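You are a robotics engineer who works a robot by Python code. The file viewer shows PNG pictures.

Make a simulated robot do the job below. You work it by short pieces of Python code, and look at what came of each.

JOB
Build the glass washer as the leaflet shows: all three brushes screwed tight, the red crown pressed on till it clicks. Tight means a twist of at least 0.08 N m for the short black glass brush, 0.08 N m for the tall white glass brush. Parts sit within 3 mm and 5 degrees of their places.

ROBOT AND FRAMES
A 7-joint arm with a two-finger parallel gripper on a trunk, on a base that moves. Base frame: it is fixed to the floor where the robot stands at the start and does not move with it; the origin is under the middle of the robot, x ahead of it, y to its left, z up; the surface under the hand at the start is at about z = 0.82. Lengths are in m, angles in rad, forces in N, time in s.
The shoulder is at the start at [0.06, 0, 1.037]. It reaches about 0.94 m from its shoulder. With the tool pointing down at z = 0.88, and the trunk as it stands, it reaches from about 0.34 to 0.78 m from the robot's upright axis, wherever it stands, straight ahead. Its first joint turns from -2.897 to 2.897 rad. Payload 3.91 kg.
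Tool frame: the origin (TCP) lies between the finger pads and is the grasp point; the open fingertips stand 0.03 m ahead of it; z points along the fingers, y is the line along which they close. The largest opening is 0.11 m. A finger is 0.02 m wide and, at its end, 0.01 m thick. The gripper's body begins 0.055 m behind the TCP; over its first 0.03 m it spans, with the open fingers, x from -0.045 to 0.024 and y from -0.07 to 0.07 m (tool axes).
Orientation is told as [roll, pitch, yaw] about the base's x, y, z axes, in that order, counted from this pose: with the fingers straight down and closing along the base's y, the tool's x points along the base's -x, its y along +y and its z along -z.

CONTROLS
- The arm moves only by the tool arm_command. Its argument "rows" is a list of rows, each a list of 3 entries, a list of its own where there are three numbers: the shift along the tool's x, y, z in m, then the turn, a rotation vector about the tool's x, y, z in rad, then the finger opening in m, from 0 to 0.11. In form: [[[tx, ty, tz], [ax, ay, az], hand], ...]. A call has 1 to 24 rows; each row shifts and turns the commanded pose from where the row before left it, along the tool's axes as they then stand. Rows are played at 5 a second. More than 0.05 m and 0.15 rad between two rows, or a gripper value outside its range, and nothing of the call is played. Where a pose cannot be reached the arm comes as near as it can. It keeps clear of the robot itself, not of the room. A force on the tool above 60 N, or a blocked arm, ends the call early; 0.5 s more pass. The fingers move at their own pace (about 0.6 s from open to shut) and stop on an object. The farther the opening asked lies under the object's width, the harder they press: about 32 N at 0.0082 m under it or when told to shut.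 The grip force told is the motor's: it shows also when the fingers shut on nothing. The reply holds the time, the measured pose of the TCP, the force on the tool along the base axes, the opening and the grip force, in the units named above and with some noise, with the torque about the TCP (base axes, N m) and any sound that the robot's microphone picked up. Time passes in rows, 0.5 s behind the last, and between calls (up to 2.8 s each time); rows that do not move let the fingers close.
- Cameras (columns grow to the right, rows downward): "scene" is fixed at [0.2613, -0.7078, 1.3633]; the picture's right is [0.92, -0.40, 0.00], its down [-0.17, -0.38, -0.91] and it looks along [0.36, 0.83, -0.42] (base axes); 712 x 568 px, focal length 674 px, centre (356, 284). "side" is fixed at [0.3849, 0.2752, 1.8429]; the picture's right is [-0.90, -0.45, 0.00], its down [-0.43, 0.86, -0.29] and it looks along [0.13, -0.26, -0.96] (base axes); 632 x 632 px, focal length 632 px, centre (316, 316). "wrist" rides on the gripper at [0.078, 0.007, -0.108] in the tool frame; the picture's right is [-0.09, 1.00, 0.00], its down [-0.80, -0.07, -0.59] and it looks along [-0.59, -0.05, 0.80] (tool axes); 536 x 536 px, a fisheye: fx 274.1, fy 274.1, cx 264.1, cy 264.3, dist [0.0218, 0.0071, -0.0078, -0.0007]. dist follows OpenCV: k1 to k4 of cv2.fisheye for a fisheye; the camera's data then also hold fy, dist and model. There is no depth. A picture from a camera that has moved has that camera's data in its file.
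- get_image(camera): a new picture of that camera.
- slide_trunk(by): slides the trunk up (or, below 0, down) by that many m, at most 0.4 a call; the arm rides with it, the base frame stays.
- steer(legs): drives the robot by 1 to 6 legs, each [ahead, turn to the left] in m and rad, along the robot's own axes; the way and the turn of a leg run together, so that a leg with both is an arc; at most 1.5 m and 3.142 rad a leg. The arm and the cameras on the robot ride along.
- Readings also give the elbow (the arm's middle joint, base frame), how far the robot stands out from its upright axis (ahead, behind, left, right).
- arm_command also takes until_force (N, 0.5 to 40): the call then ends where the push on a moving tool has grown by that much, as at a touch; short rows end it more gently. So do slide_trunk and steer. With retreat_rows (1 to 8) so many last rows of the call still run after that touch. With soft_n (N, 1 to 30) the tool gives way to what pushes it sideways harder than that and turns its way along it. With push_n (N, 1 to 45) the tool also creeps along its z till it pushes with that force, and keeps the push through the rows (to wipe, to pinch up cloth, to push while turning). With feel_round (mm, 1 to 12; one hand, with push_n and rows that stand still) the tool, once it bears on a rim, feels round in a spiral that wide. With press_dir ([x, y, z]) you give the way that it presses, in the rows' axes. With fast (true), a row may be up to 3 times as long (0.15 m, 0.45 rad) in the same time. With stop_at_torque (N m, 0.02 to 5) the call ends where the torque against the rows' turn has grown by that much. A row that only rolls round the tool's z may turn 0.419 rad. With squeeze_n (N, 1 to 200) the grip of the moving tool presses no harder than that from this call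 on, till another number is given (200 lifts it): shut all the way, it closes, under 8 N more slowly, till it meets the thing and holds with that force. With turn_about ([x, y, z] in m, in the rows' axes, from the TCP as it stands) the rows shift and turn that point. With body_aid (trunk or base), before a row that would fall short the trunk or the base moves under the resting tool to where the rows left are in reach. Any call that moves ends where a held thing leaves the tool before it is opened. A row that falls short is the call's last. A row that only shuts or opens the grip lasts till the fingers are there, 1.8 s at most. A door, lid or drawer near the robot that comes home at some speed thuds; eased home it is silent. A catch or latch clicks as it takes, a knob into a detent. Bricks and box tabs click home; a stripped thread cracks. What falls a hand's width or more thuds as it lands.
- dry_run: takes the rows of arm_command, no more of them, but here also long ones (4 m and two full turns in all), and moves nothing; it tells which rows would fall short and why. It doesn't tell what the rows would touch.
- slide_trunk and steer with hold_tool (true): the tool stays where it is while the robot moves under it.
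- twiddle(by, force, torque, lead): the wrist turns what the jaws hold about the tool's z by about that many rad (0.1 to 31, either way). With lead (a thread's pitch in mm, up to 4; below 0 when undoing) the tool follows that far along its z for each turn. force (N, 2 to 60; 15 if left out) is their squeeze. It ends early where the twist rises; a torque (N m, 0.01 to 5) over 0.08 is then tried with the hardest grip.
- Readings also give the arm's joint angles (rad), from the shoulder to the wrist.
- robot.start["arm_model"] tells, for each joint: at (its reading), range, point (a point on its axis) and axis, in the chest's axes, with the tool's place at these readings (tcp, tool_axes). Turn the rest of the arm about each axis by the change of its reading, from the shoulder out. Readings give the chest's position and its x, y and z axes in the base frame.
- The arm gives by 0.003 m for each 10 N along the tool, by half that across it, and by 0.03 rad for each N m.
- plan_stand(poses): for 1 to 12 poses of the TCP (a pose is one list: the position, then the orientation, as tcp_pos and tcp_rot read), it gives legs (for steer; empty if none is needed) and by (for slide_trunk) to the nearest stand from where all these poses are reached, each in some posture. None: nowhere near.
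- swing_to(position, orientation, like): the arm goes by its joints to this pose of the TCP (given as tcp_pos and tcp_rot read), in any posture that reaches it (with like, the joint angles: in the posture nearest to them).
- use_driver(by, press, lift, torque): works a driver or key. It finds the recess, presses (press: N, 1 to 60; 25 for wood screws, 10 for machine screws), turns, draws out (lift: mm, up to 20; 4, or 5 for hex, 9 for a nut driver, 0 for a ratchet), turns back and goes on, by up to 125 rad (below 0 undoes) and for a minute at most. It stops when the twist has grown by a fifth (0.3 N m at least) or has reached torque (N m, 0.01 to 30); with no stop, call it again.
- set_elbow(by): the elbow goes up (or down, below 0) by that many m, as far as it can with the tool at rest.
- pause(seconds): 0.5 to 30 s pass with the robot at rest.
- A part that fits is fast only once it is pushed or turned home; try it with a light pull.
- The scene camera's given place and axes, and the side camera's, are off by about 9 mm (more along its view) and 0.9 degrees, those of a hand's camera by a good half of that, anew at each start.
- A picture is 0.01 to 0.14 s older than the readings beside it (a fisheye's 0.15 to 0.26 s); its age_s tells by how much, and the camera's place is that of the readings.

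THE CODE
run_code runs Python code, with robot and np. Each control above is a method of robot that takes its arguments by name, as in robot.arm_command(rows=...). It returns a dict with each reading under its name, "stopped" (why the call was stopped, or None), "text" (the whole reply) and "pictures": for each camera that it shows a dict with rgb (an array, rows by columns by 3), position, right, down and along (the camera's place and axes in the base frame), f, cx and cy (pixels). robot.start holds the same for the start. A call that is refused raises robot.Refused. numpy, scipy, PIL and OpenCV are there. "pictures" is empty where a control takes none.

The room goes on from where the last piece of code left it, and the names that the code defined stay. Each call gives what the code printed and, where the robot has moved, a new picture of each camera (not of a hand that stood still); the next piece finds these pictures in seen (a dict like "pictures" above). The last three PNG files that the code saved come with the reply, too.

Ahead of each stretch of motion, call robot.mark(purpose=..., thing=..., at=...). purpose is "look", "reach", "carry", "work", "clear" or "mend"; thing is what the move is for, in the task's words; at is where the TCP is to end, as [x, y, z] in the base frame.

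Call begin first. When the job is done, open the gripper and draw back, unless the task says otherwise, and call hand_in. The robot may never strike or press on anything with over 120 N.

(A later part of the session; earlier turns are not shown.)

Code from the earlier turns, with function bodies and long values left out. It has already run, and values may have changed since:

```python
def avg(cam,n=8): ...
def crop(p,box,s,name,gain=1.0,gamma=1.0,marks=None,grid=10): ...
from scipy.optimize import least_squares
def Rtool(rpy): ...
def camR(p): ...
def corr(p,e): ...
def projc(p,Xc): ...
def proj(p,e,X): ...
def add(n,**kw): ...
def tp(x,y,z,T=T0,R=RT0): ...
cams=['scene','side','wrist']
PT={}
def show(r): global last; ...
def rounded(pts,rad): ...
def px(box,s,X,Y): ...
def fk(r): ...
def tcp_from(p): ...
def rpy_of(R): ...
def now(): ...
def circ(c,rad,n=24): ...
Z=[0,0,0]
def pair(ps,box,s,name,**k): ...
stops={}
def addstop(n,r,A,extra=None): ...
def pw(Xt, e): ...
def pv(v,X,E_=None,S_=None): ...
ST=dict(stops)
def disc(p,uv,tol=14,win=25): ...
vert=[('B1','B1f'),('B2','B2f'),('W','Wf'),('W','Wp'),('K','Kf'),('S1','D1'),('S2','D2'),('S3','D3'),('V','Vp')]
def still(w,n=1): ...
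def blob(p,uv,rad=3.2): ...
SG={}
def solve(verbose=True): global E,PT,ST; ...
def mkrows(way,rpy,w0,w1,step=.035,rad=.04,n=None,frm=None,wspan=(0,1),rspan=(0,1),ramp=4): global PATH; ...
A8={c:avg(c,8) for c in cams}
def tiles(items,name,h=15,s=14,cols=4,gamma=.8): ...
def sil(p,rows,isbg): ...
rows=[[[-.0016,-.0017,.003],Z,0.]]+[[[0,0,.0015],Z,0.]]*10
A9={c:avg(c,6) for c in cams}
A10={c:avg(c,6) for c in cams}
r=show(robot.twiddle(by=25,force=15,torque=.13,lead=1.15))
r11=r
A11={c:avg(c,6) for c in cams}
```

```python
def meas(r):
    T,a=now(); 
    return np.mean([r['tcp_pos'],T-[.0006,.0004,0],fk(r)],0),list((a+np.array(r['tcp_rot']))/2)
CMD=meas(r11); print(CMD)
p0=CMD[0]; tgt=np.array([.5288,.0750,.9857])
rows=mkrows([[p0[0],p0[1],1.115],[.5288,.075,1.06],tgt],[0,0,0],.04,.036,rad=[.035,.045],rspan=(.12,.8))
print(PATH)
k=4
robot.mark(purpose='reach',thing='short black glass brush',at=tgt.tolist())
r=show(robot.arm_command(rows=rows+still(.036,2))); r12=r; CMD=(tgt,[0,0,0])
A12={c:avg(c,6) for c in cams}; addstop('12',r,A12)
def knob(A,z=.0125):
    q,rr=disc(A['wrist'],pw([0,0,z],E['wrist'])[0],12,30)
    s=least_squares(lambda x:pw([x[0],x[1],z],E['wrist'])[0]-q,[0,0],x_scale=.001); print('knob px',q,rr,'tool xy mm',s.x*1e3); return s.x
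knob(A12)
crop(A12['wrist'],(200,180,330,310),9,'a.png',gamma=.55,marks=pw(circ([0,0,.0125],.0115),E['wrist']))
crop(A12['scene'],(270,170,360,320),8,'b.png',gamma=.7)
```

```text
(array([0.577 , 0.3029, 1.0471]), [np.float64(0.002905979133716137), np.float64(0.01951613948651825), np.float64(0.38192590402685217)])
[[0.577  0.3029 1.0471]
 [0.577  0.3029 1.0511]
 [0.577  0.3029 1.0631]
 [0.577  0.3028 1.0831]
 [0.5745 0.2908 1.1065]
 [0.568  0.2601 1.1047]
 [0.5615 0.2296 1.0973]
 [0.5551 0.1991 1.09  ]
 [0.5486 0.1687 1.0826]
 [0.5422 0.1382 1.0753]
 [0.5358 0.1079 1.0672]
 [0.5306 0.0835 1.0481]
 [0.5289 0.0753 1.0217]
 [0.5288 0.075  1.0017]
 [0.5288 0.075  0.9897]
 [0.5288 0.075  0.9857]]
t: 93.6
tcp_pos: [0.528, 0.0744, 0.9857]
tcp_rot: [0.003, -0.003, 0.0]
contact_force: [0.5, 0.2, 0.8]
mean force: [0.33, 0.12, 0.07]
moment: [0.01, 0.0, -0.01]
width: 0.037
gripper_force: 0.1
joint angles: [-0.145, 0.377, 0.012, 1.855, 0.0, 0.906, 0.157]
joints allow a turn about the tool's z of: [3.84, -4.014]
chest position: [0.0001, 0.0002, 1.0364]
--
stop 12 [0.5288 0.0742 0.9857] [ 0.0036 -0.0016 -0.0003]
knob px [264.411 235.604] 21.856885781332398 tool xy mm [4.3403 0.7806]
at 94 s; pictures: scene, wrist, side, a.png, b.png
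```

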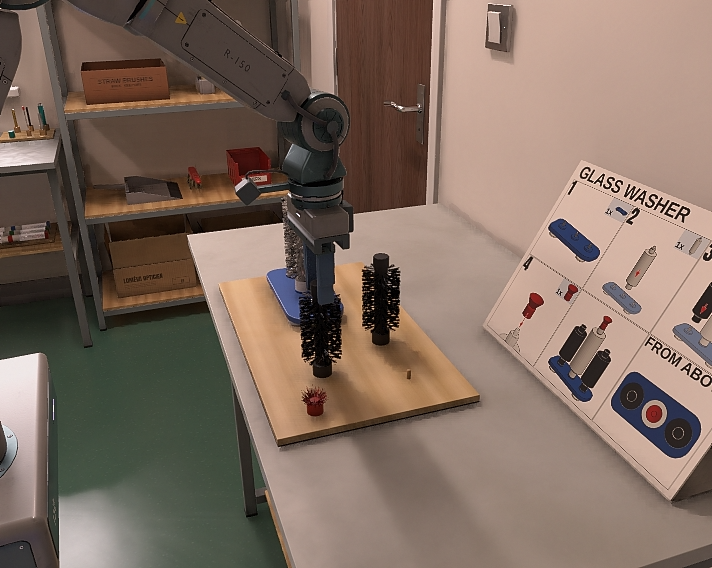

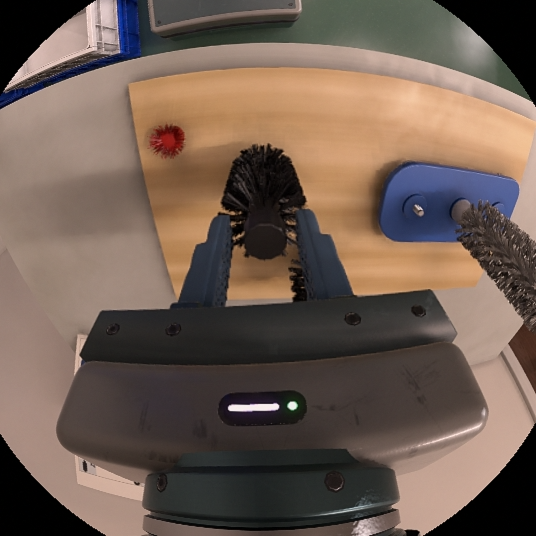

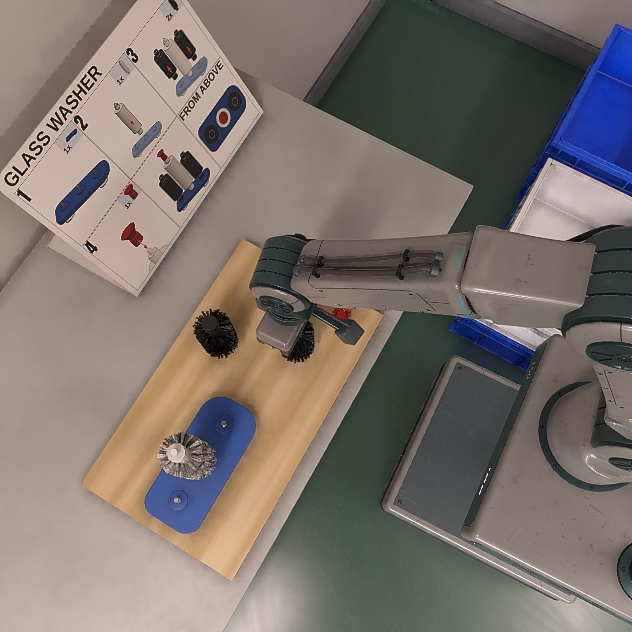

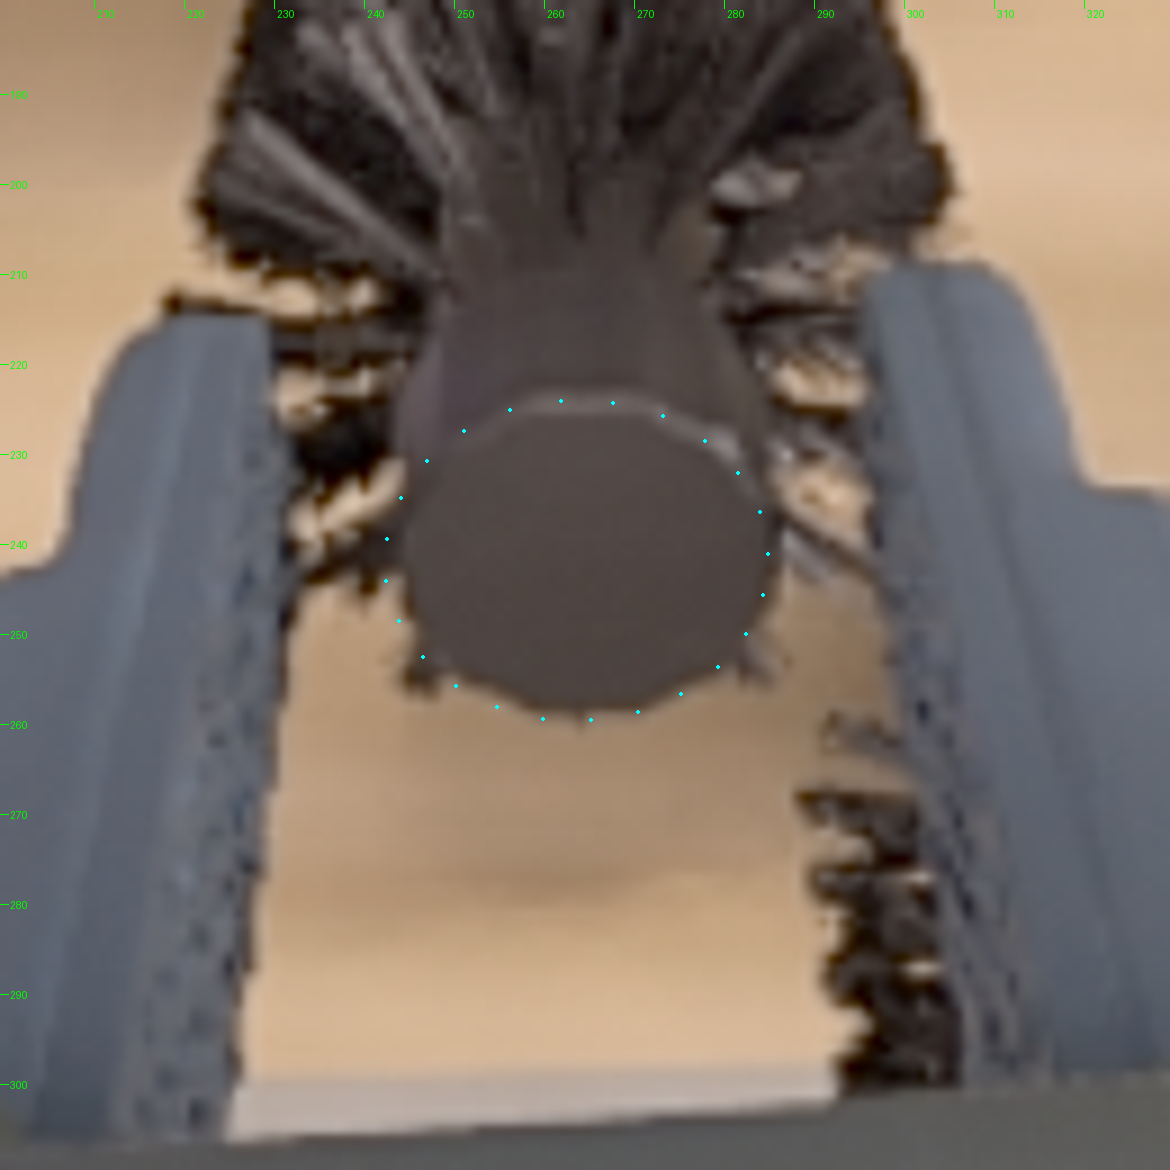

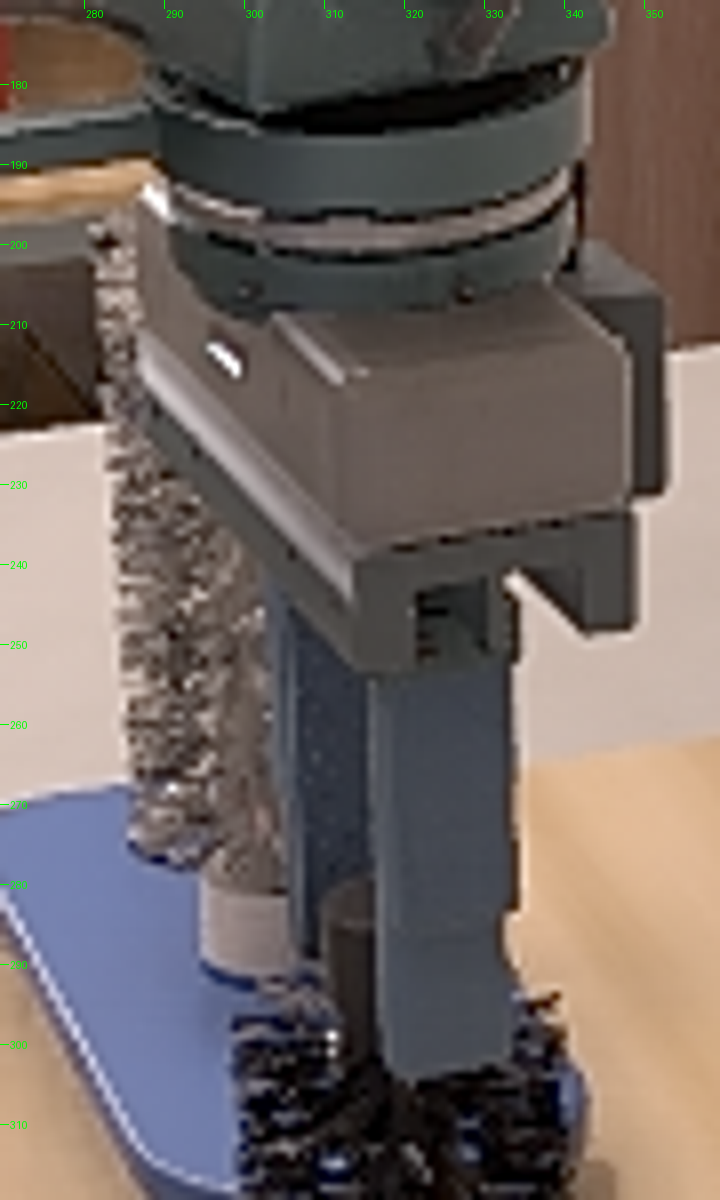

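```python
r=show(robot.arm_command(rows=[[[.0002,.0007,0],[.003,.0016,0],.03]]+still(0.,3))); r13=r
A13={c:avg(c,5) for c in cams}
robot.mark(purpose='carry',thing='short black glass brush',at=[.5803,.3686,1.015])
r=show(robot.arm_command(rows=[[[0,0,-d],Z,0.] for d in(.001,.002,.003,.004,.005,.005)])); r14=r
CMD=(np.array([.5287,.0750,1.0057]),[0,0,0])
A14={c:avg(c,5) for c in cams}
pair([A12['wrist'],A13['wrist'],A14['wrist']],(210,135,320,270),5,'a.png',gamma=.6)
pair([A12['scene'],A13['scene'],A14['scene']],(290,260,350,390),8,'b.png',gamma=.6)
```

```text
t: 94.9
tcp_pos: [0.5283, 0.0772, 0.9862]
tcp_rot: [-0.003, 0.001, 0.002]
contact_force: [-0.6, 0.5, -0.3]
mean force: [-0.34, -0.28, -0.2]
moment: [0.02, 0.02, -0.01]
width: 0.0225
gripper_force: 32.1
joint angles: [-0.154, 0.379, 0.009, 1.854, -0.009, 0.913, 0.168]
joints allow a turn about the tool's z of: [3.84, -4.014]
chest position: [0.0001, 0.0002, 1.0364]
--
t: 96.4
tcp_pos: [0.5281, 0.0771, 1.0057]
tcp_rot: [-0.003, 0.001, 0.002]
contact_force: [0.1, 0.4, 0.3]
moment: [0.01, 0.0, 0.0]
width: 0.0225
gripper_force: 32.1
joint angles: [-0.155, 0.353, 0.01, 1.829, -0.009, 0.962, 0.169]
joints allow a turn about the tool's z of: [3.84, -4.014]
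chest position: [0.0, 0.0002, 1.0364]
--
at 96 s; pictures: scene, wrist, side, a.png, b.png
```

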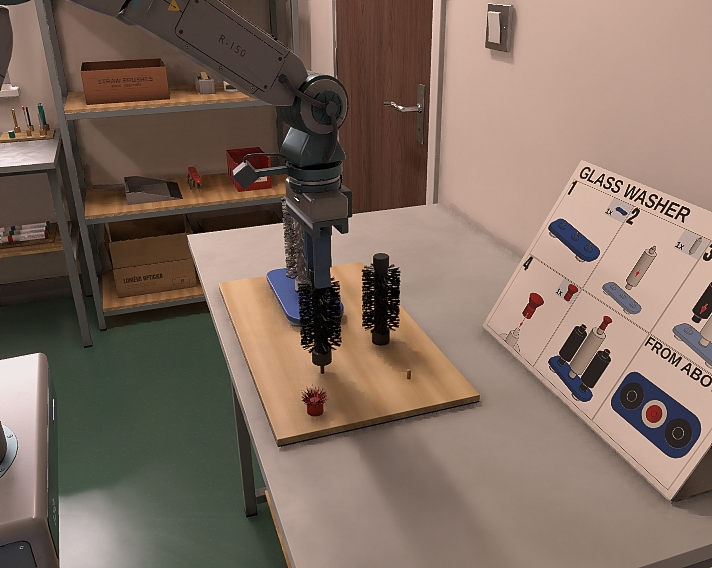

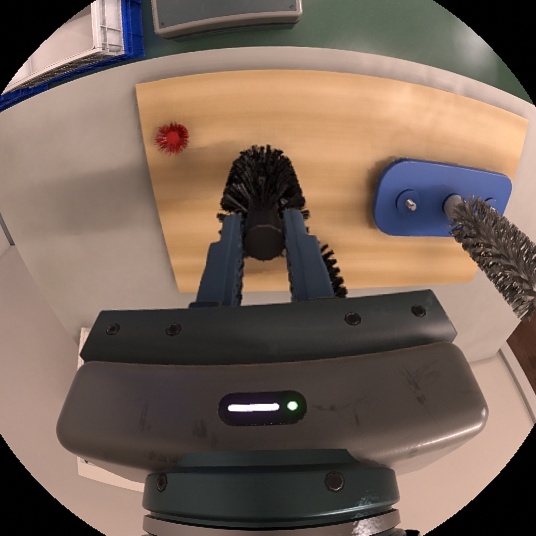

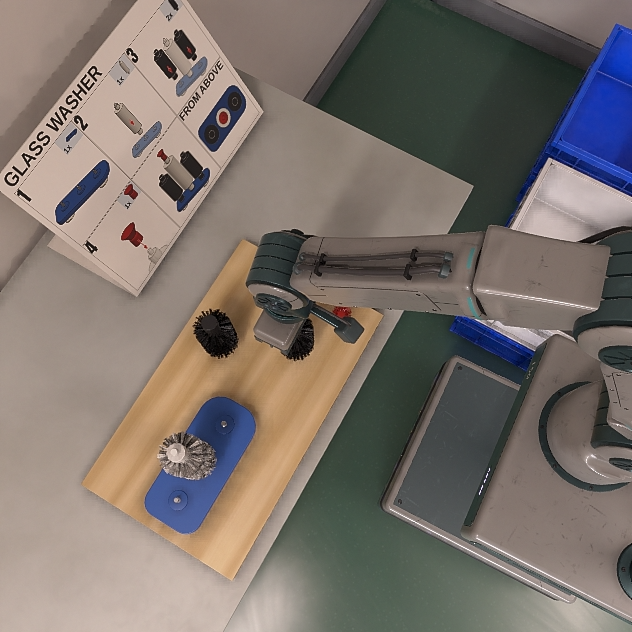

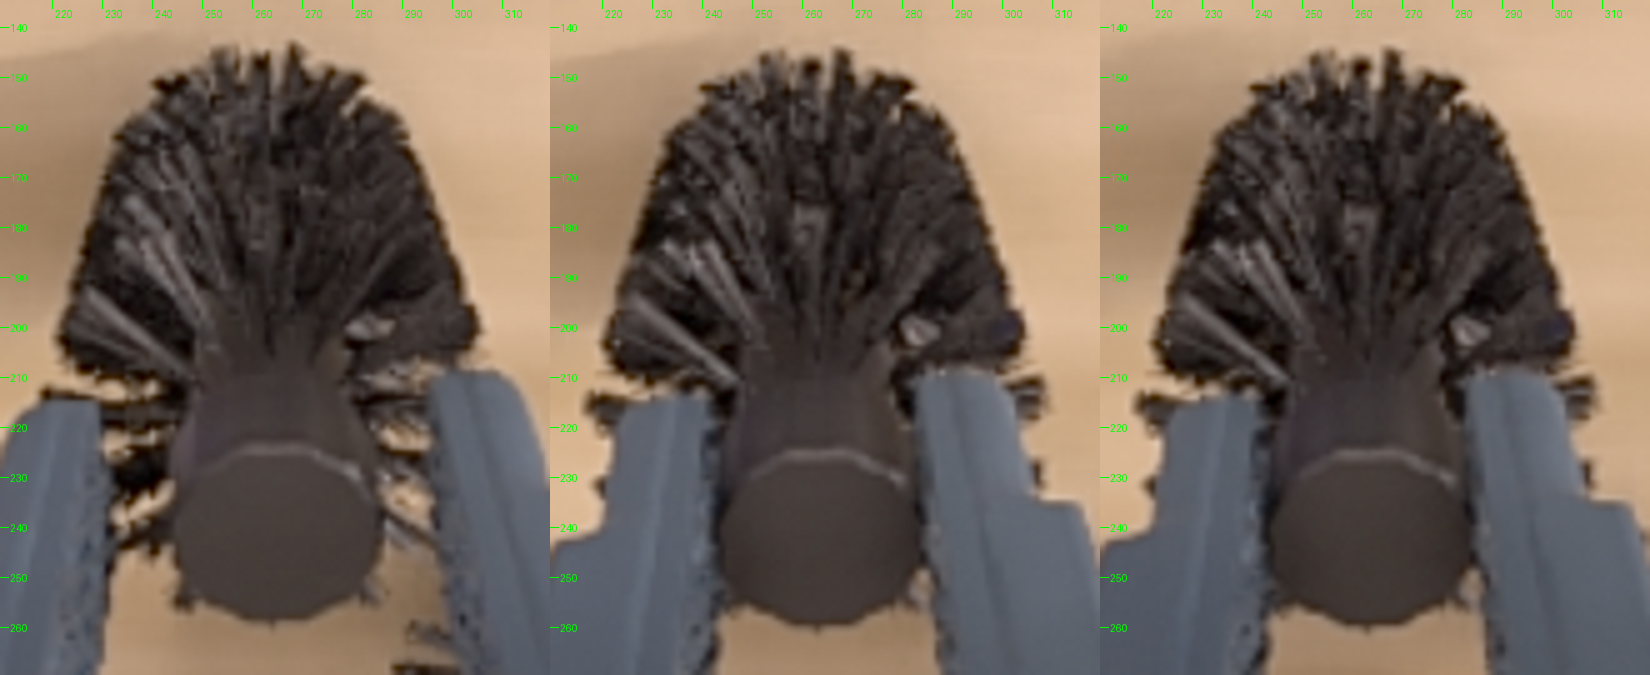

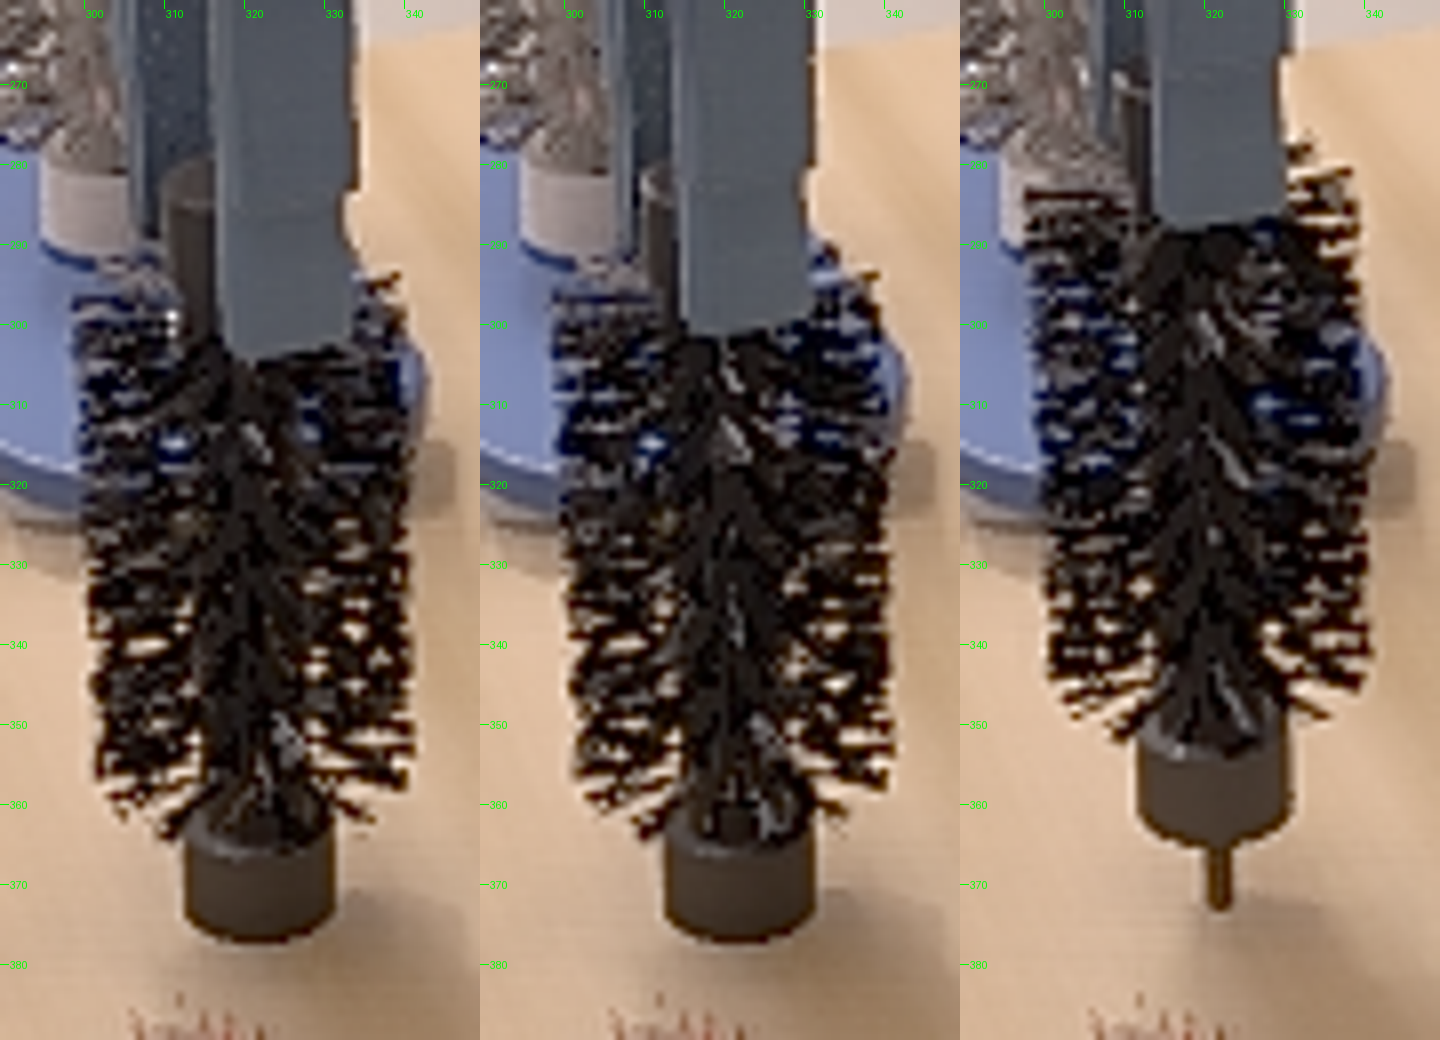

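```python
print(meas(r14))
CMD=(np.array([.5285,.0756,1.0057]),[0,0,0])
tgt=np.array([.5803,.3687,1.031])
rows=mkrows([[.5265,.088,1.052],[.485,.385,1.052],[.5803,.3705,1.046],tgt],[0,0,0],0,0,rad=[.04,.05,.015],step=.03)
print(len(rows),min(np.linalg.norm((PATH-PT['S2'])[:,:2],axis=1)))
r=show(robot.arm_command(rows=rows+still(0.,2))); CMD=(tgt,[0,0,0]); r15=r
A15={c:avg(c,8) for c in cams}; addstop('15',r,A15)
pair([A14['wrist'],A15['wrist']],(125,105,325,275),4,'a.png',gamma=.7)
T,R=stops['15']; F=T+R@[0,0,.1555]
crop(A15['scene'],(260,235,340,305),14,'b.png',gamma=.7,marks=pv('scene0',np.r_[circ(F,.0135),circ(PT['S3'],.004,8)]))
L=('C2','C3','C4','B2','S1','K')
tiles([(A15['wrist'],pv('w15',PT[n])[0]) for n in L],'c.png',h=12,s=16,cols=3)
for n in L: print(n,pv('w15',PT[n])[0])
print(F)
```

```text
(array([0.5279, 0.0765, 1.0054]), [np.float64(-0.003667067613511927), np.float64(0.0013405941848723675), np.float64(0.0012081008427882228)])
18 0.0661815110319394
t: 100.6
tcp_pos: [0.5818, 0.3697, 1.03]
tcp_rot: [0.003, -0.001, 0.0]
contact_force: [-0.4, 0.4, 0.1]
mean force: [-0.05, -0.13, -0.37]
moment: [0.0, -0.02, 0.04]
width: 0.0225
gripper_force: 31.8
joint angles: [-0.557, 0.764, 0.115, 1.061, -0.082, 1.319, 0.661]
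joints allow a turn about the tool's z of: [2.618, -4.014]
chest position: [0.0001, 0.0004, 1.0364]
--
stop 15 [0.5815 0.3698 1.03  ] [ 0.003  -0.0007  0.0001]
C2 [ 32.5655 265.6175]
C3 [304.0328 256.9469]
C4 [313.8198  38.1164]
B2 [ 37.2271 288.5452]
S1 [137.7555 170.9013]
K [ -9.0178 150.8613]
[0.5816 0.3702 0.8745]
at 101 s; pictures: scene, wrist, side, a.png, b.png, c.png
```

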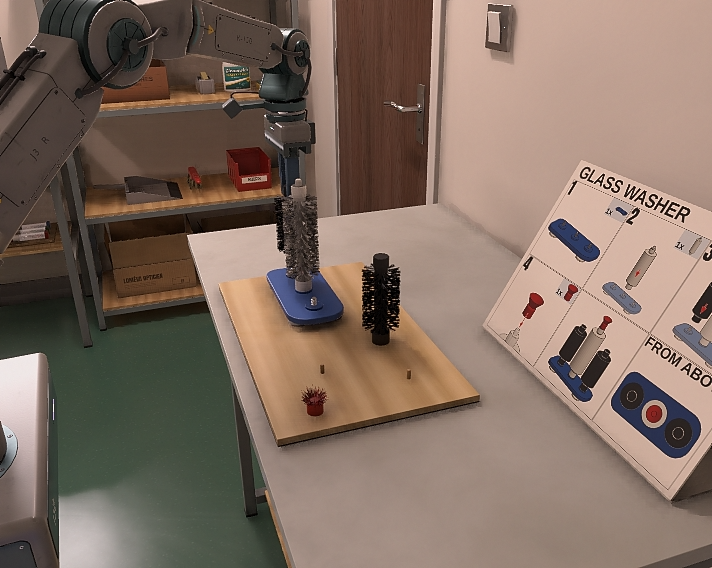

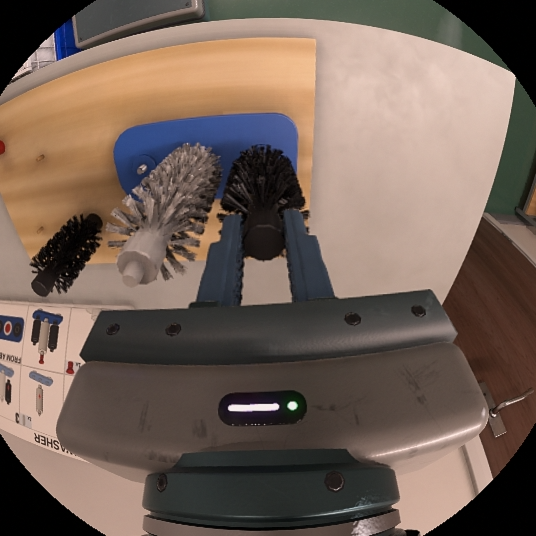

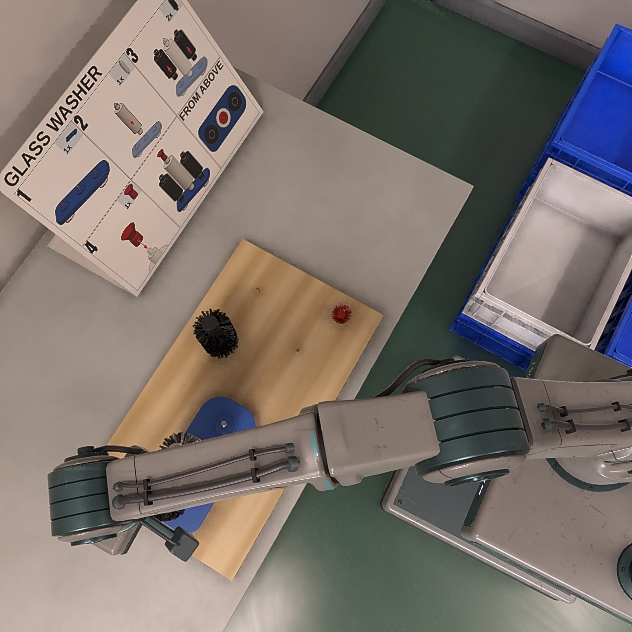

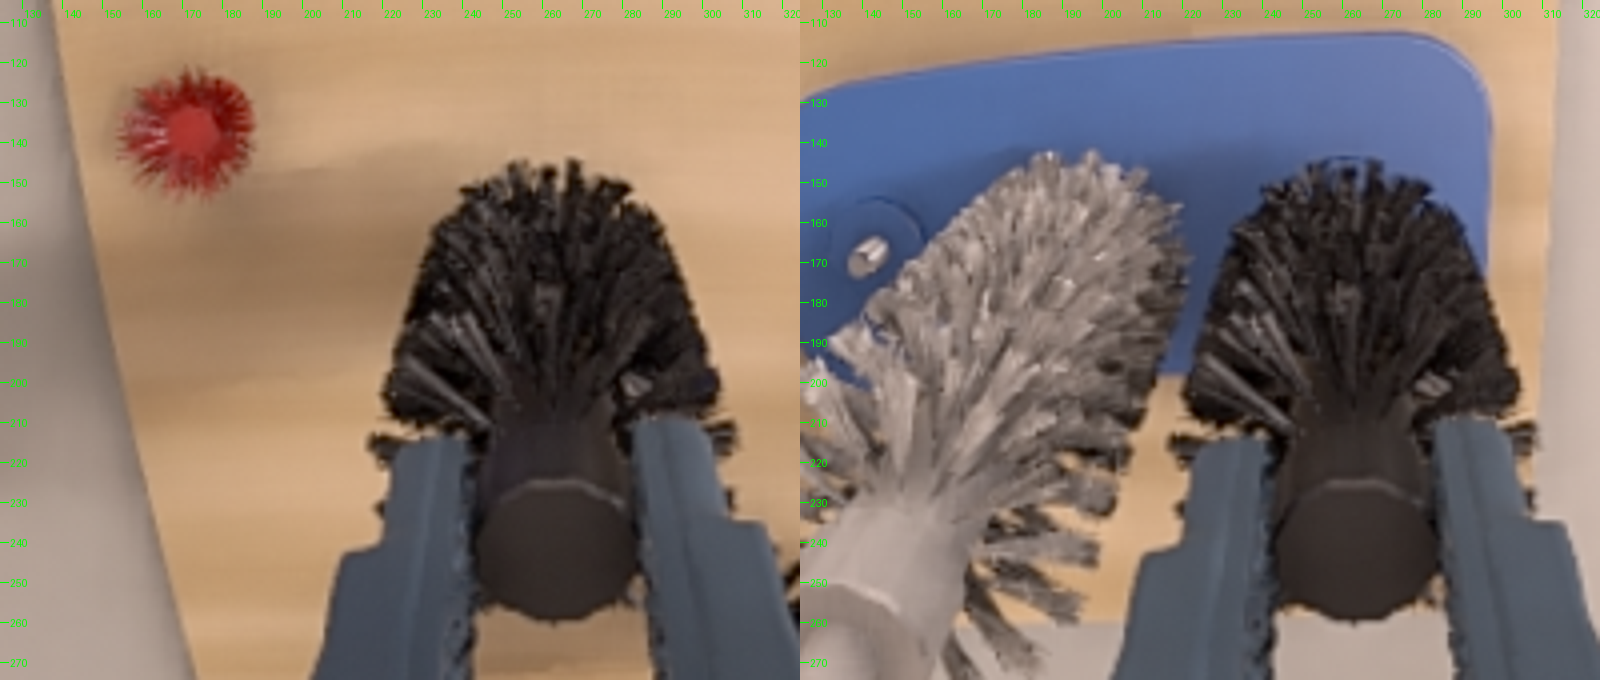

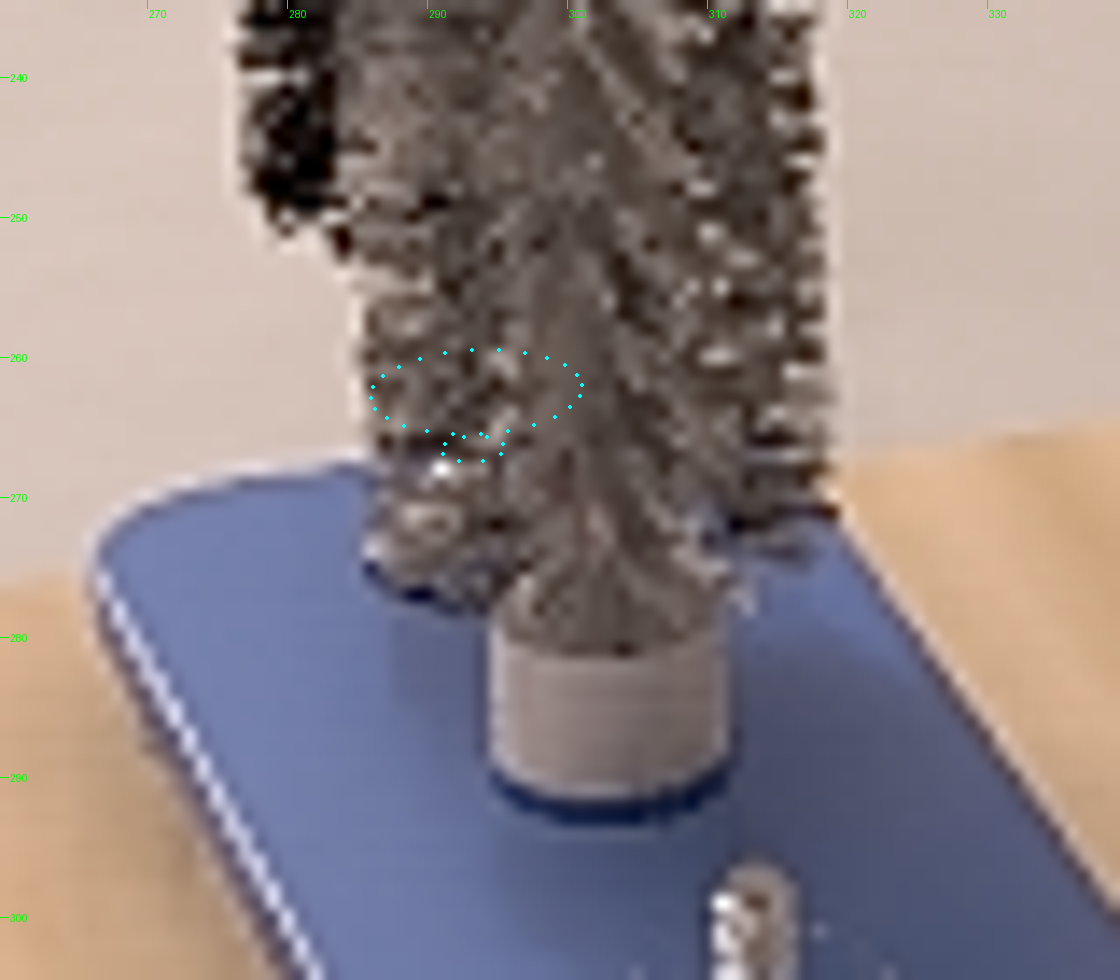

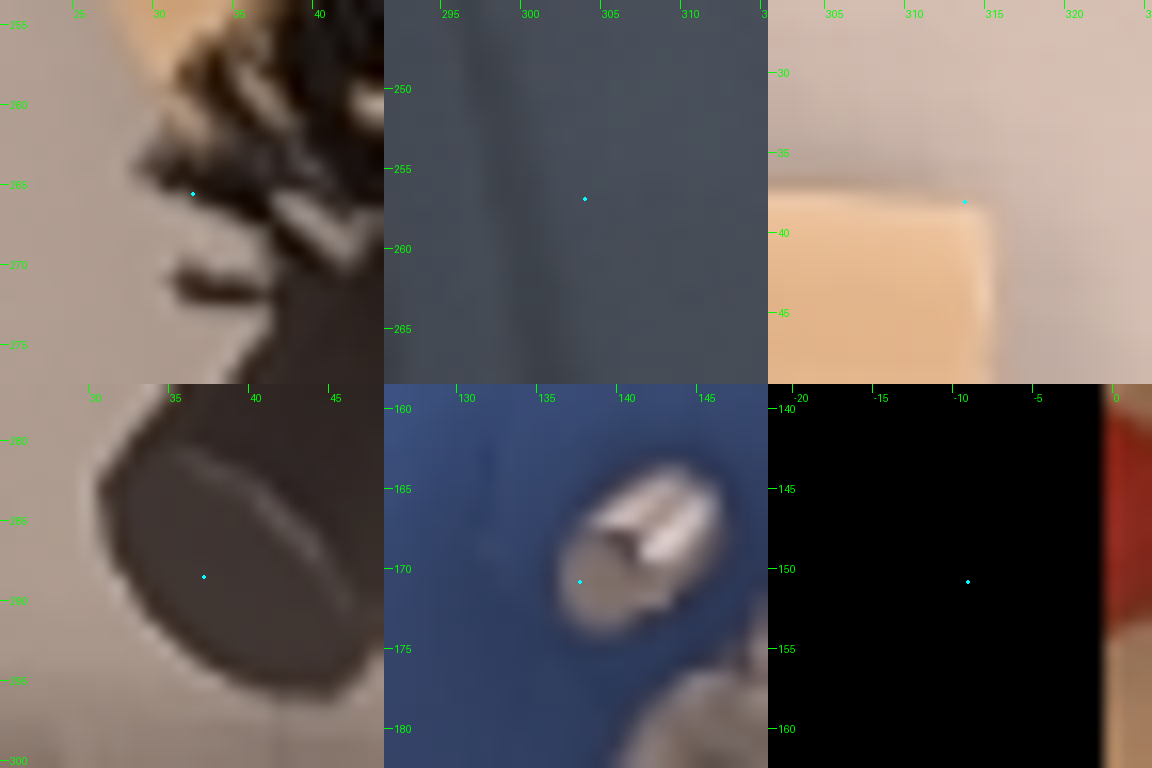

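```python
L=('C1','K','S1','C2')
tiles([(A12['wrist'],pv('w12',PT[n])[0]) for n in L]+[(A15['wrist'],(131,279)),(A15['scene'],pv('scene0',PT['S1'])[0]),(A15['scene'],(299,184)),(A12['side'],(175,452))],'c.png',h=12,s=16,cols=4)
for n in L: print(n,pv('w12',PT[n])[0])
print(disc(A12['wrist'],pv('w12',PT['K'])[0],18),pv('scene0',PT['S1']))
Pk=np.r_[PT['S2'][:2],PT['D2'][2]+.1934]
print(Pk,pv('w15',Pk),pv('scene0',Pk),pv('side0',Pk),pv('side0',Pk-[0,0,.0112]))
```

```text
C1 [128.0798  83.5768]
K [168.1702 140.0601]
S1 [420.539  212.7258]
C2 [176.6829 299.4222]
(array([167.7094, 140.1289]), np.float64(6.06011576774362)) [[313.3902 297.392 ]]
[0.5766 0.3026 1.0482] [[126.268  280.6311]] [[297.6407 178.9082]] [[173.2918 451.0365]] [[175.2755 451.7457]]
at 101 s; pictures: c.png
```

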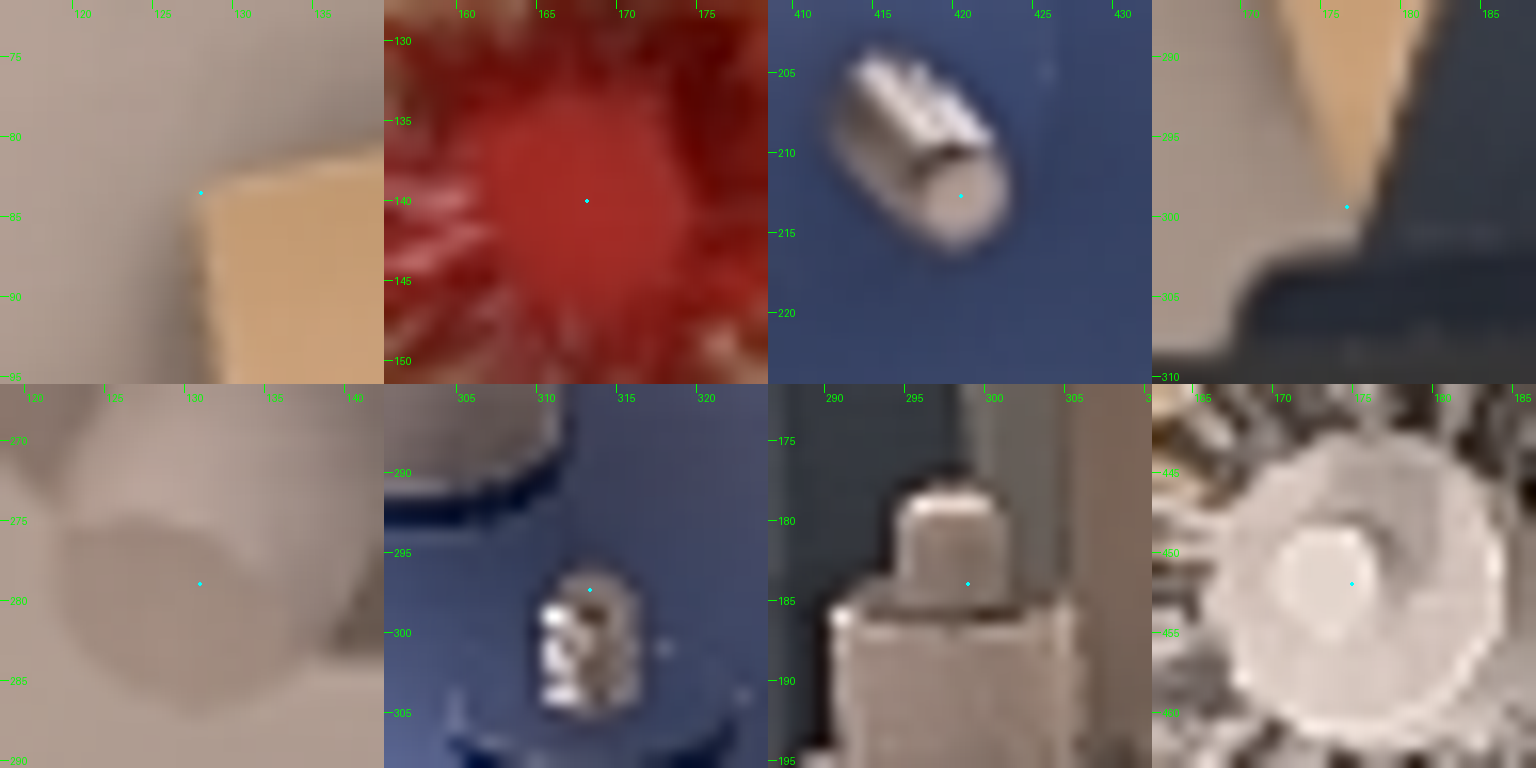

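```python
add('C1',w12=(128.0,83.5)); add('K',w12=(167.8,140.1)); add('S1',w12=(420.5,212.7)); add('B1',w12=(264.8,241.4))
add('C4',w15=(315.4,38.3)); add('B2',w15=(38.9,288.4)); add('S1',w15=(139.2,170.8)); add('Pk',w15=(129.5,280.9),scene0=(297.9,178.8),side0=(173.4,451.6))
add('S1',scene0=(313.4,297.5))
PT['Pk']=Pk; vert.append(('Pk','S2')); SG['15']=[.001,.001,.001]; SG['12']=[.0007]*3; SG['5']=[.0005,.0005,.002]
solve()
T,R=ST['12']; ft=(PT['B1f']-T)@R; print('foot in tool at 12',ft)
u=pw(ft,E['wrist'])[0]+[-.6,.9]
s=least_squares(lambda x:pw([x[0],x[1],ft[2]],E['wrist'])[0]-u,[0,0],x_scale=.001); ft=np.r_[s.x,ft[2]]; print('gripped',ft)
T,R=ST['15']; print('foot',T+R@ft,'stud',PT['S3'])
```

```text
cost 144.38549327917073 229 gap 0.0005866941376274691
scene [ 0.0049  0.0005  0.0098 -0.0141 -0.023   0.0027]
side [-0.0003 -0.0028 -0.008  -0.0096 -0.0088 -0.0029]
wrist [-0.0026 -0.0002 -0.0044 -0.0215  0.0187  0.0004]
stop 0 [ 0.4415 -0.0166  1.0879] [-0.0002  0.0001 -0.0013] [0.  0.4 0.2]
stop 1 [0.6332 0.0104 1.0608] [ 0.002   0.0012 -0.0011] [ 0.1 -0.1  0.5]
stop 2 [0.6357 0.0142 1.0267] [ 0.0006  0.0013 -0.0011] [-0.5  0.   2.8]
stop 4 [0.6354 0.0139 1.1103] [ 0.0012 -0.0013 -0.0008] [ 0.2 -0.5 -1.4]
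stop 5 [0.6356 0.0122 1.0254] [ 0.0006 -0.     -0.001 ] [-0.2 -0.   2.9]
stop 7 [0.6351 0.0127 1.0286] [-0.0001  0.0003 -0.0016] [ 0.1  0.1 -0.2]
stop 1s [0.6331 0.0105 1.0603] [ 0.0008  0.001  -0.0013] [ 0.1 -0.  -0. ]
stop 2s [0.6362 0.0142 1.0239] [ 0.0011  0.0018 -0.0017] [-0.  0. -0.]
stop 4s [0.6353 0.0144 1.1117] [ 0.0023 -0.0019 -0.0003] [0. 0. 0.]
stop 8 [0.5763 0.303  1.0684] [ 0.0004  0.0007 -0.0009] [ 0.1  0.3 -0.2]
stop 12 [0.529  0.0743 0.9859] [ 0.0039 -0.0011 -0.0004] [0.2 0.1 0.3]
stop 15 [0.5812 0.3684 1.0305] [ 0.0027 -0.0011 -0.0001] [-0.3 -1.4  0.5]
B1 [0.5287 0.0751 0.9731] [0.4 0.3 0.5]
B1f [0.5287 0.0751 0.8302] [0.4 0.4 0.7]
B2 [0.6415 0.1236 0.9731] [0.4 0.3 0.5]
B2f [0.6416 0.1236 0.8303] [0.4 0.4 0.7]
C1 [ 0.4273 -0.0437  0.8302] [0.5 0.5 0.6]
C2 [ 0.7061 -0.0605  0.8302] [0.6 0.5 0.7]
C3 [0.7334 0.419  0.8303] [0.7 0.8 0.7]
C4 [0.4543 0.4345 0.8302] [0.7 0.7 0.7]
D1 [0.5729 0.2367 0.8547] [0.5 0.4 0.7]
D2 [0.5766 0.3028 0.8547] [0.5 0.5 0.7]
D3 [0.5803 0.3687 0.8548] [0.6 0.6 0.7]
K [ 0.4891 -0.0079  0.8489] [0.4 0.4 0.7]
Kf [ 0.4891 -0.0078  0.8303] [0.5 0.4 0.7]
Pk [0.5767 0.3028 1.0484] [0.5 0.5 0.6]
S1 [0.573  0.2368 0.8674] [0.5 0.4 0.6]
S2 [0.5767 0.3028 0.8675] [0.5 0.5 0.6]
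S3 [0.5804 0.3687 0.8674] [0.6 0.6 0.6]
V [0.6352 0.0123 1.0125] [0.4 0.4 0.5]
Vp [0.6353 0.0123 1.0237] [0.4 0.4 0.5]
W [0.6356 0.0137 1.0125] [0.4 0.3 0.5]
Wf [0.6356 0.0136 0.8302] [0.4 0.4 0.7]
Wp [0.6357 0.0138 1.0237] [0.4 0.3 0.5]
res ('S3', 'scene0') [ 0.57 -1.11]
res ('S1', 'w0') [0.74 0.09]
res ('S3', 'w0') [ 0.86 -0.01]
[ 0.2 -0.7  0.4  0.1  0.2 -0.3 -0.5  0.4  0.6 -0.8  0.4 -0.   0.2 -0.8  0.3 -0.5 -0.3 -0.1 -0.   0.  -0.2 -0.2 -0.3  0.1  0.3 -0.3 -0.7  0.1  0.7
 -0.3]
foot in tool at 12 [0.0005 0.0001 0.1557]
gripped [-0.0004 -0.0006  0.1557]
foot [0.5817 0.3682 0.8748] stud [0.5804 0.3687 0.8674]
at 101 s; pictures: none, as the robot has not moved
```

```python
rows=[[[.0012,.0004,.003],Z,0.],[[0,0,.003],Z,0.]]+[[[0,0,.0015],Z,0.]]*9
r=show(robot.arm_command(rows=rows,until_force=3)); r16=r
A16={c:avg(c,6) for c in cams}; print(meas(r))
pair([A15['wrist'],A16['wrist']],(115,105,325,295),4,'b.png',gamma=.7)
```

```text
t: 103.0
tcp_pos: [0.5808, 0.3699, 1.016]
tcp_rot: [0.001, 0.001, -0.002]
contact_force: [0.7, -1.6, 0.2]
moment: [-0.04, 0.0, 0.04]
width: 0.0225
gripper_force: 31.8
joint angles: [-0.559, 0.77, 0.113, 1.093, -0.084, 1.281, 0.665]
joints allow a turn about the tool's z of: [2.618, -4.014]
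chest position: [0.0001, 0.0001, 1.0364]
stopped in row 10: the force on the tool changed by as much as was asked; the commanded pose now lies on the row's line, as far along as the tool got
--
(array([0.5805, 0.3689, 1.0153]), [np.float64(0.00027828856352719427), np.float64(0.0006283180701263653), np.float64(-0.0013975282400006544)])
at 103 s; pictures: scene, wrist, side, b.png
```

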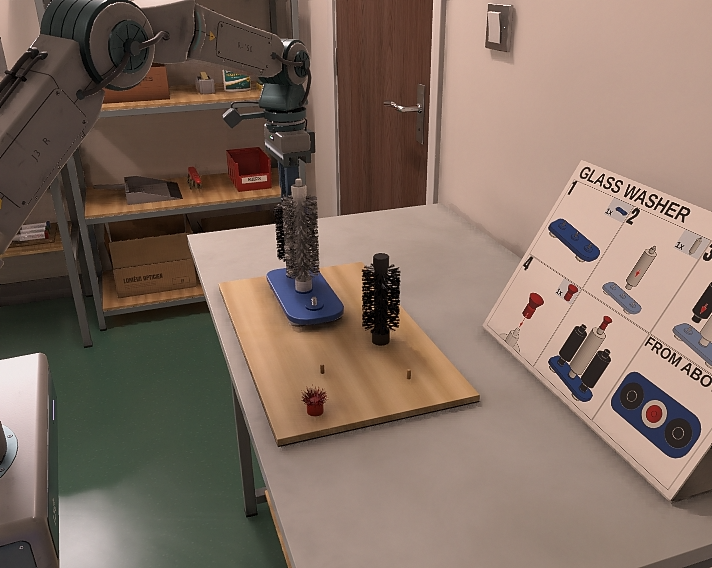

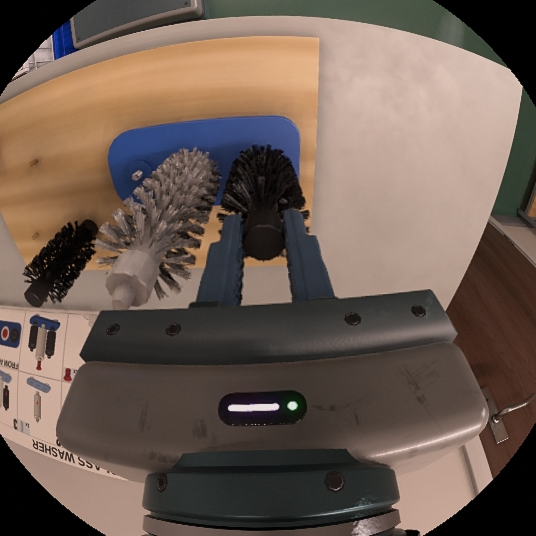

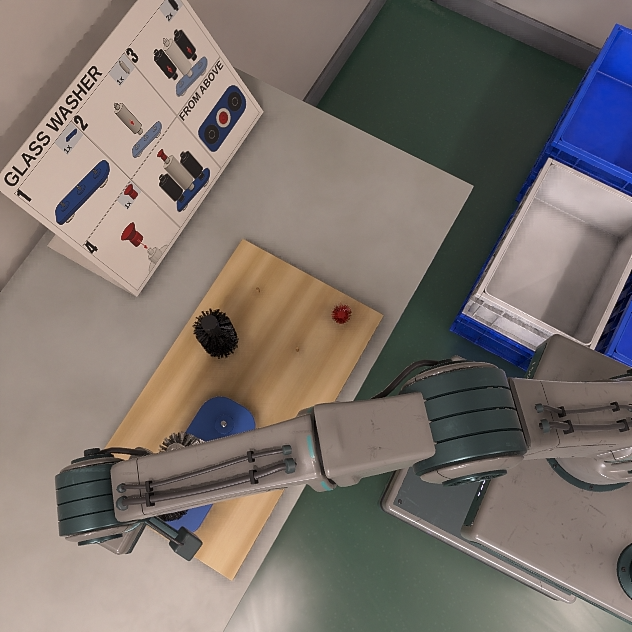

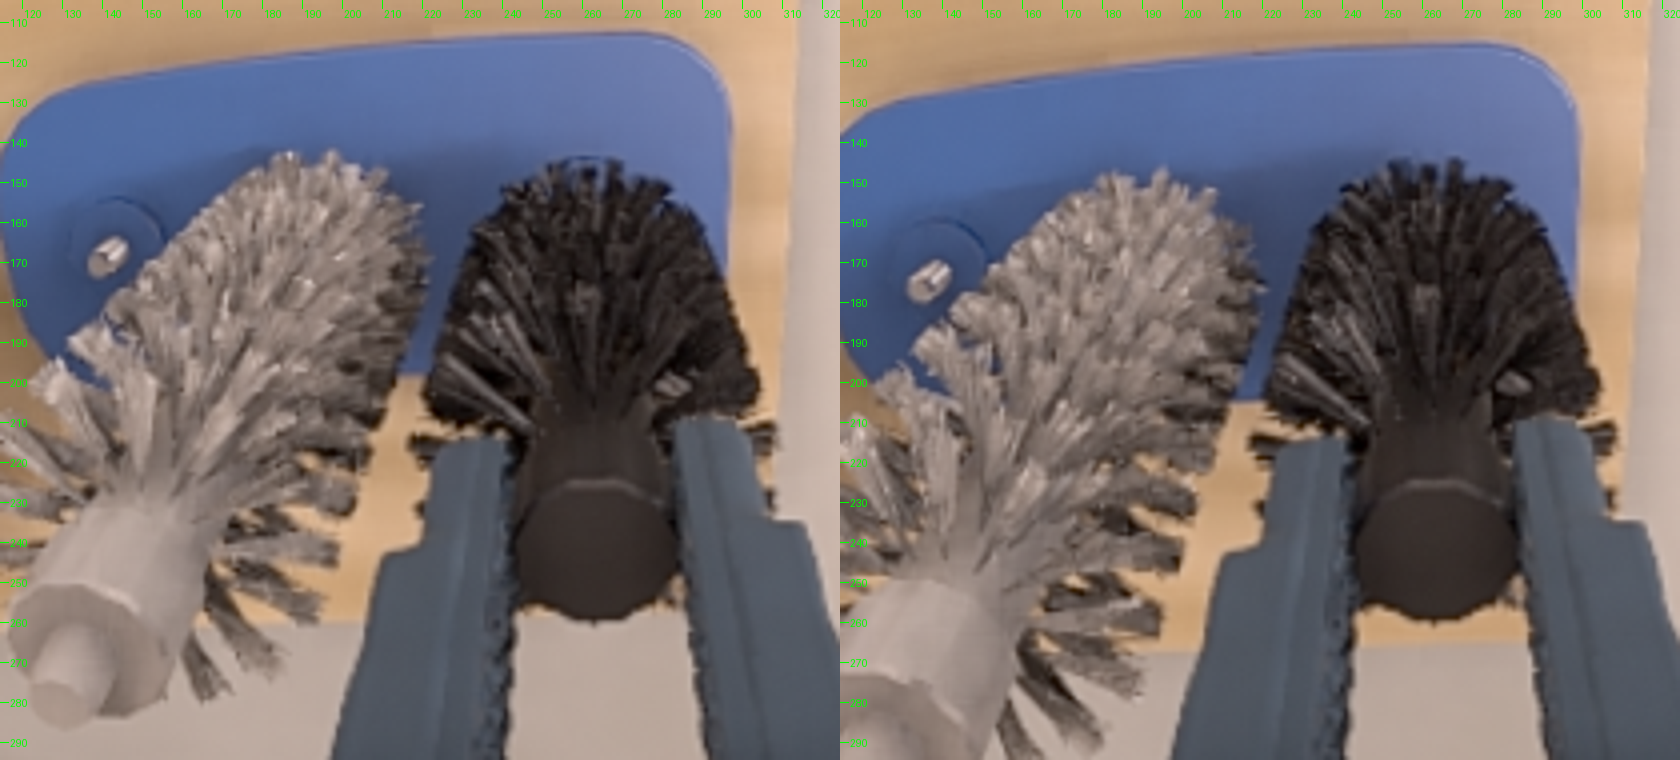

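```python
robot.mark(purpose='work',thing='short black glass brush',at=[.5804,.3687,1.010])
r=show(robot.twiddle(by=31,force=15,torque=.13,lead=1.2)); r17=r
A17={c:avg(c,6) for c in cams}; print(meas(r))
pair([A16['scene'],A17['scene']],(265,160,330,300),9,'a.png',gamma=.7)
pair([A16['wrist'],A17['wrist']],(115,105,365,295),3,'b.png',gamma=.7)
```

```text
t: 163.9
tcp_pos: [0.5805, 0.3687, 1.0099]
tcp_rot: [-0.004, 0.002, 1.107]
contact_force: [-0.9, -0.7, 0.1]
mean force: [0.03, -0.15, 0.11]
moment: [-0.04, 0.0, -0.02]
width: 0.0361
gripper_force: 0.0
joint angles: [-0.476, 0.785, 0.276, 1.1, -0.208, 1.281, -0.374]
chest position: [0.0001, 0.0003, 1.0364]
fingers rolled: 24.976
strokes: 11
stopped: the twist at the wrist rose to the torque asked for
--
(array([0.5801, 0.3692, 1.0099]), [np.float64(-0.0037071932549342917), np.float64(0.0016881421415741995), np.float64(1.1068428146203704)])
at 164 s; pictures: scene, wrist, side, a.png, b.png
```

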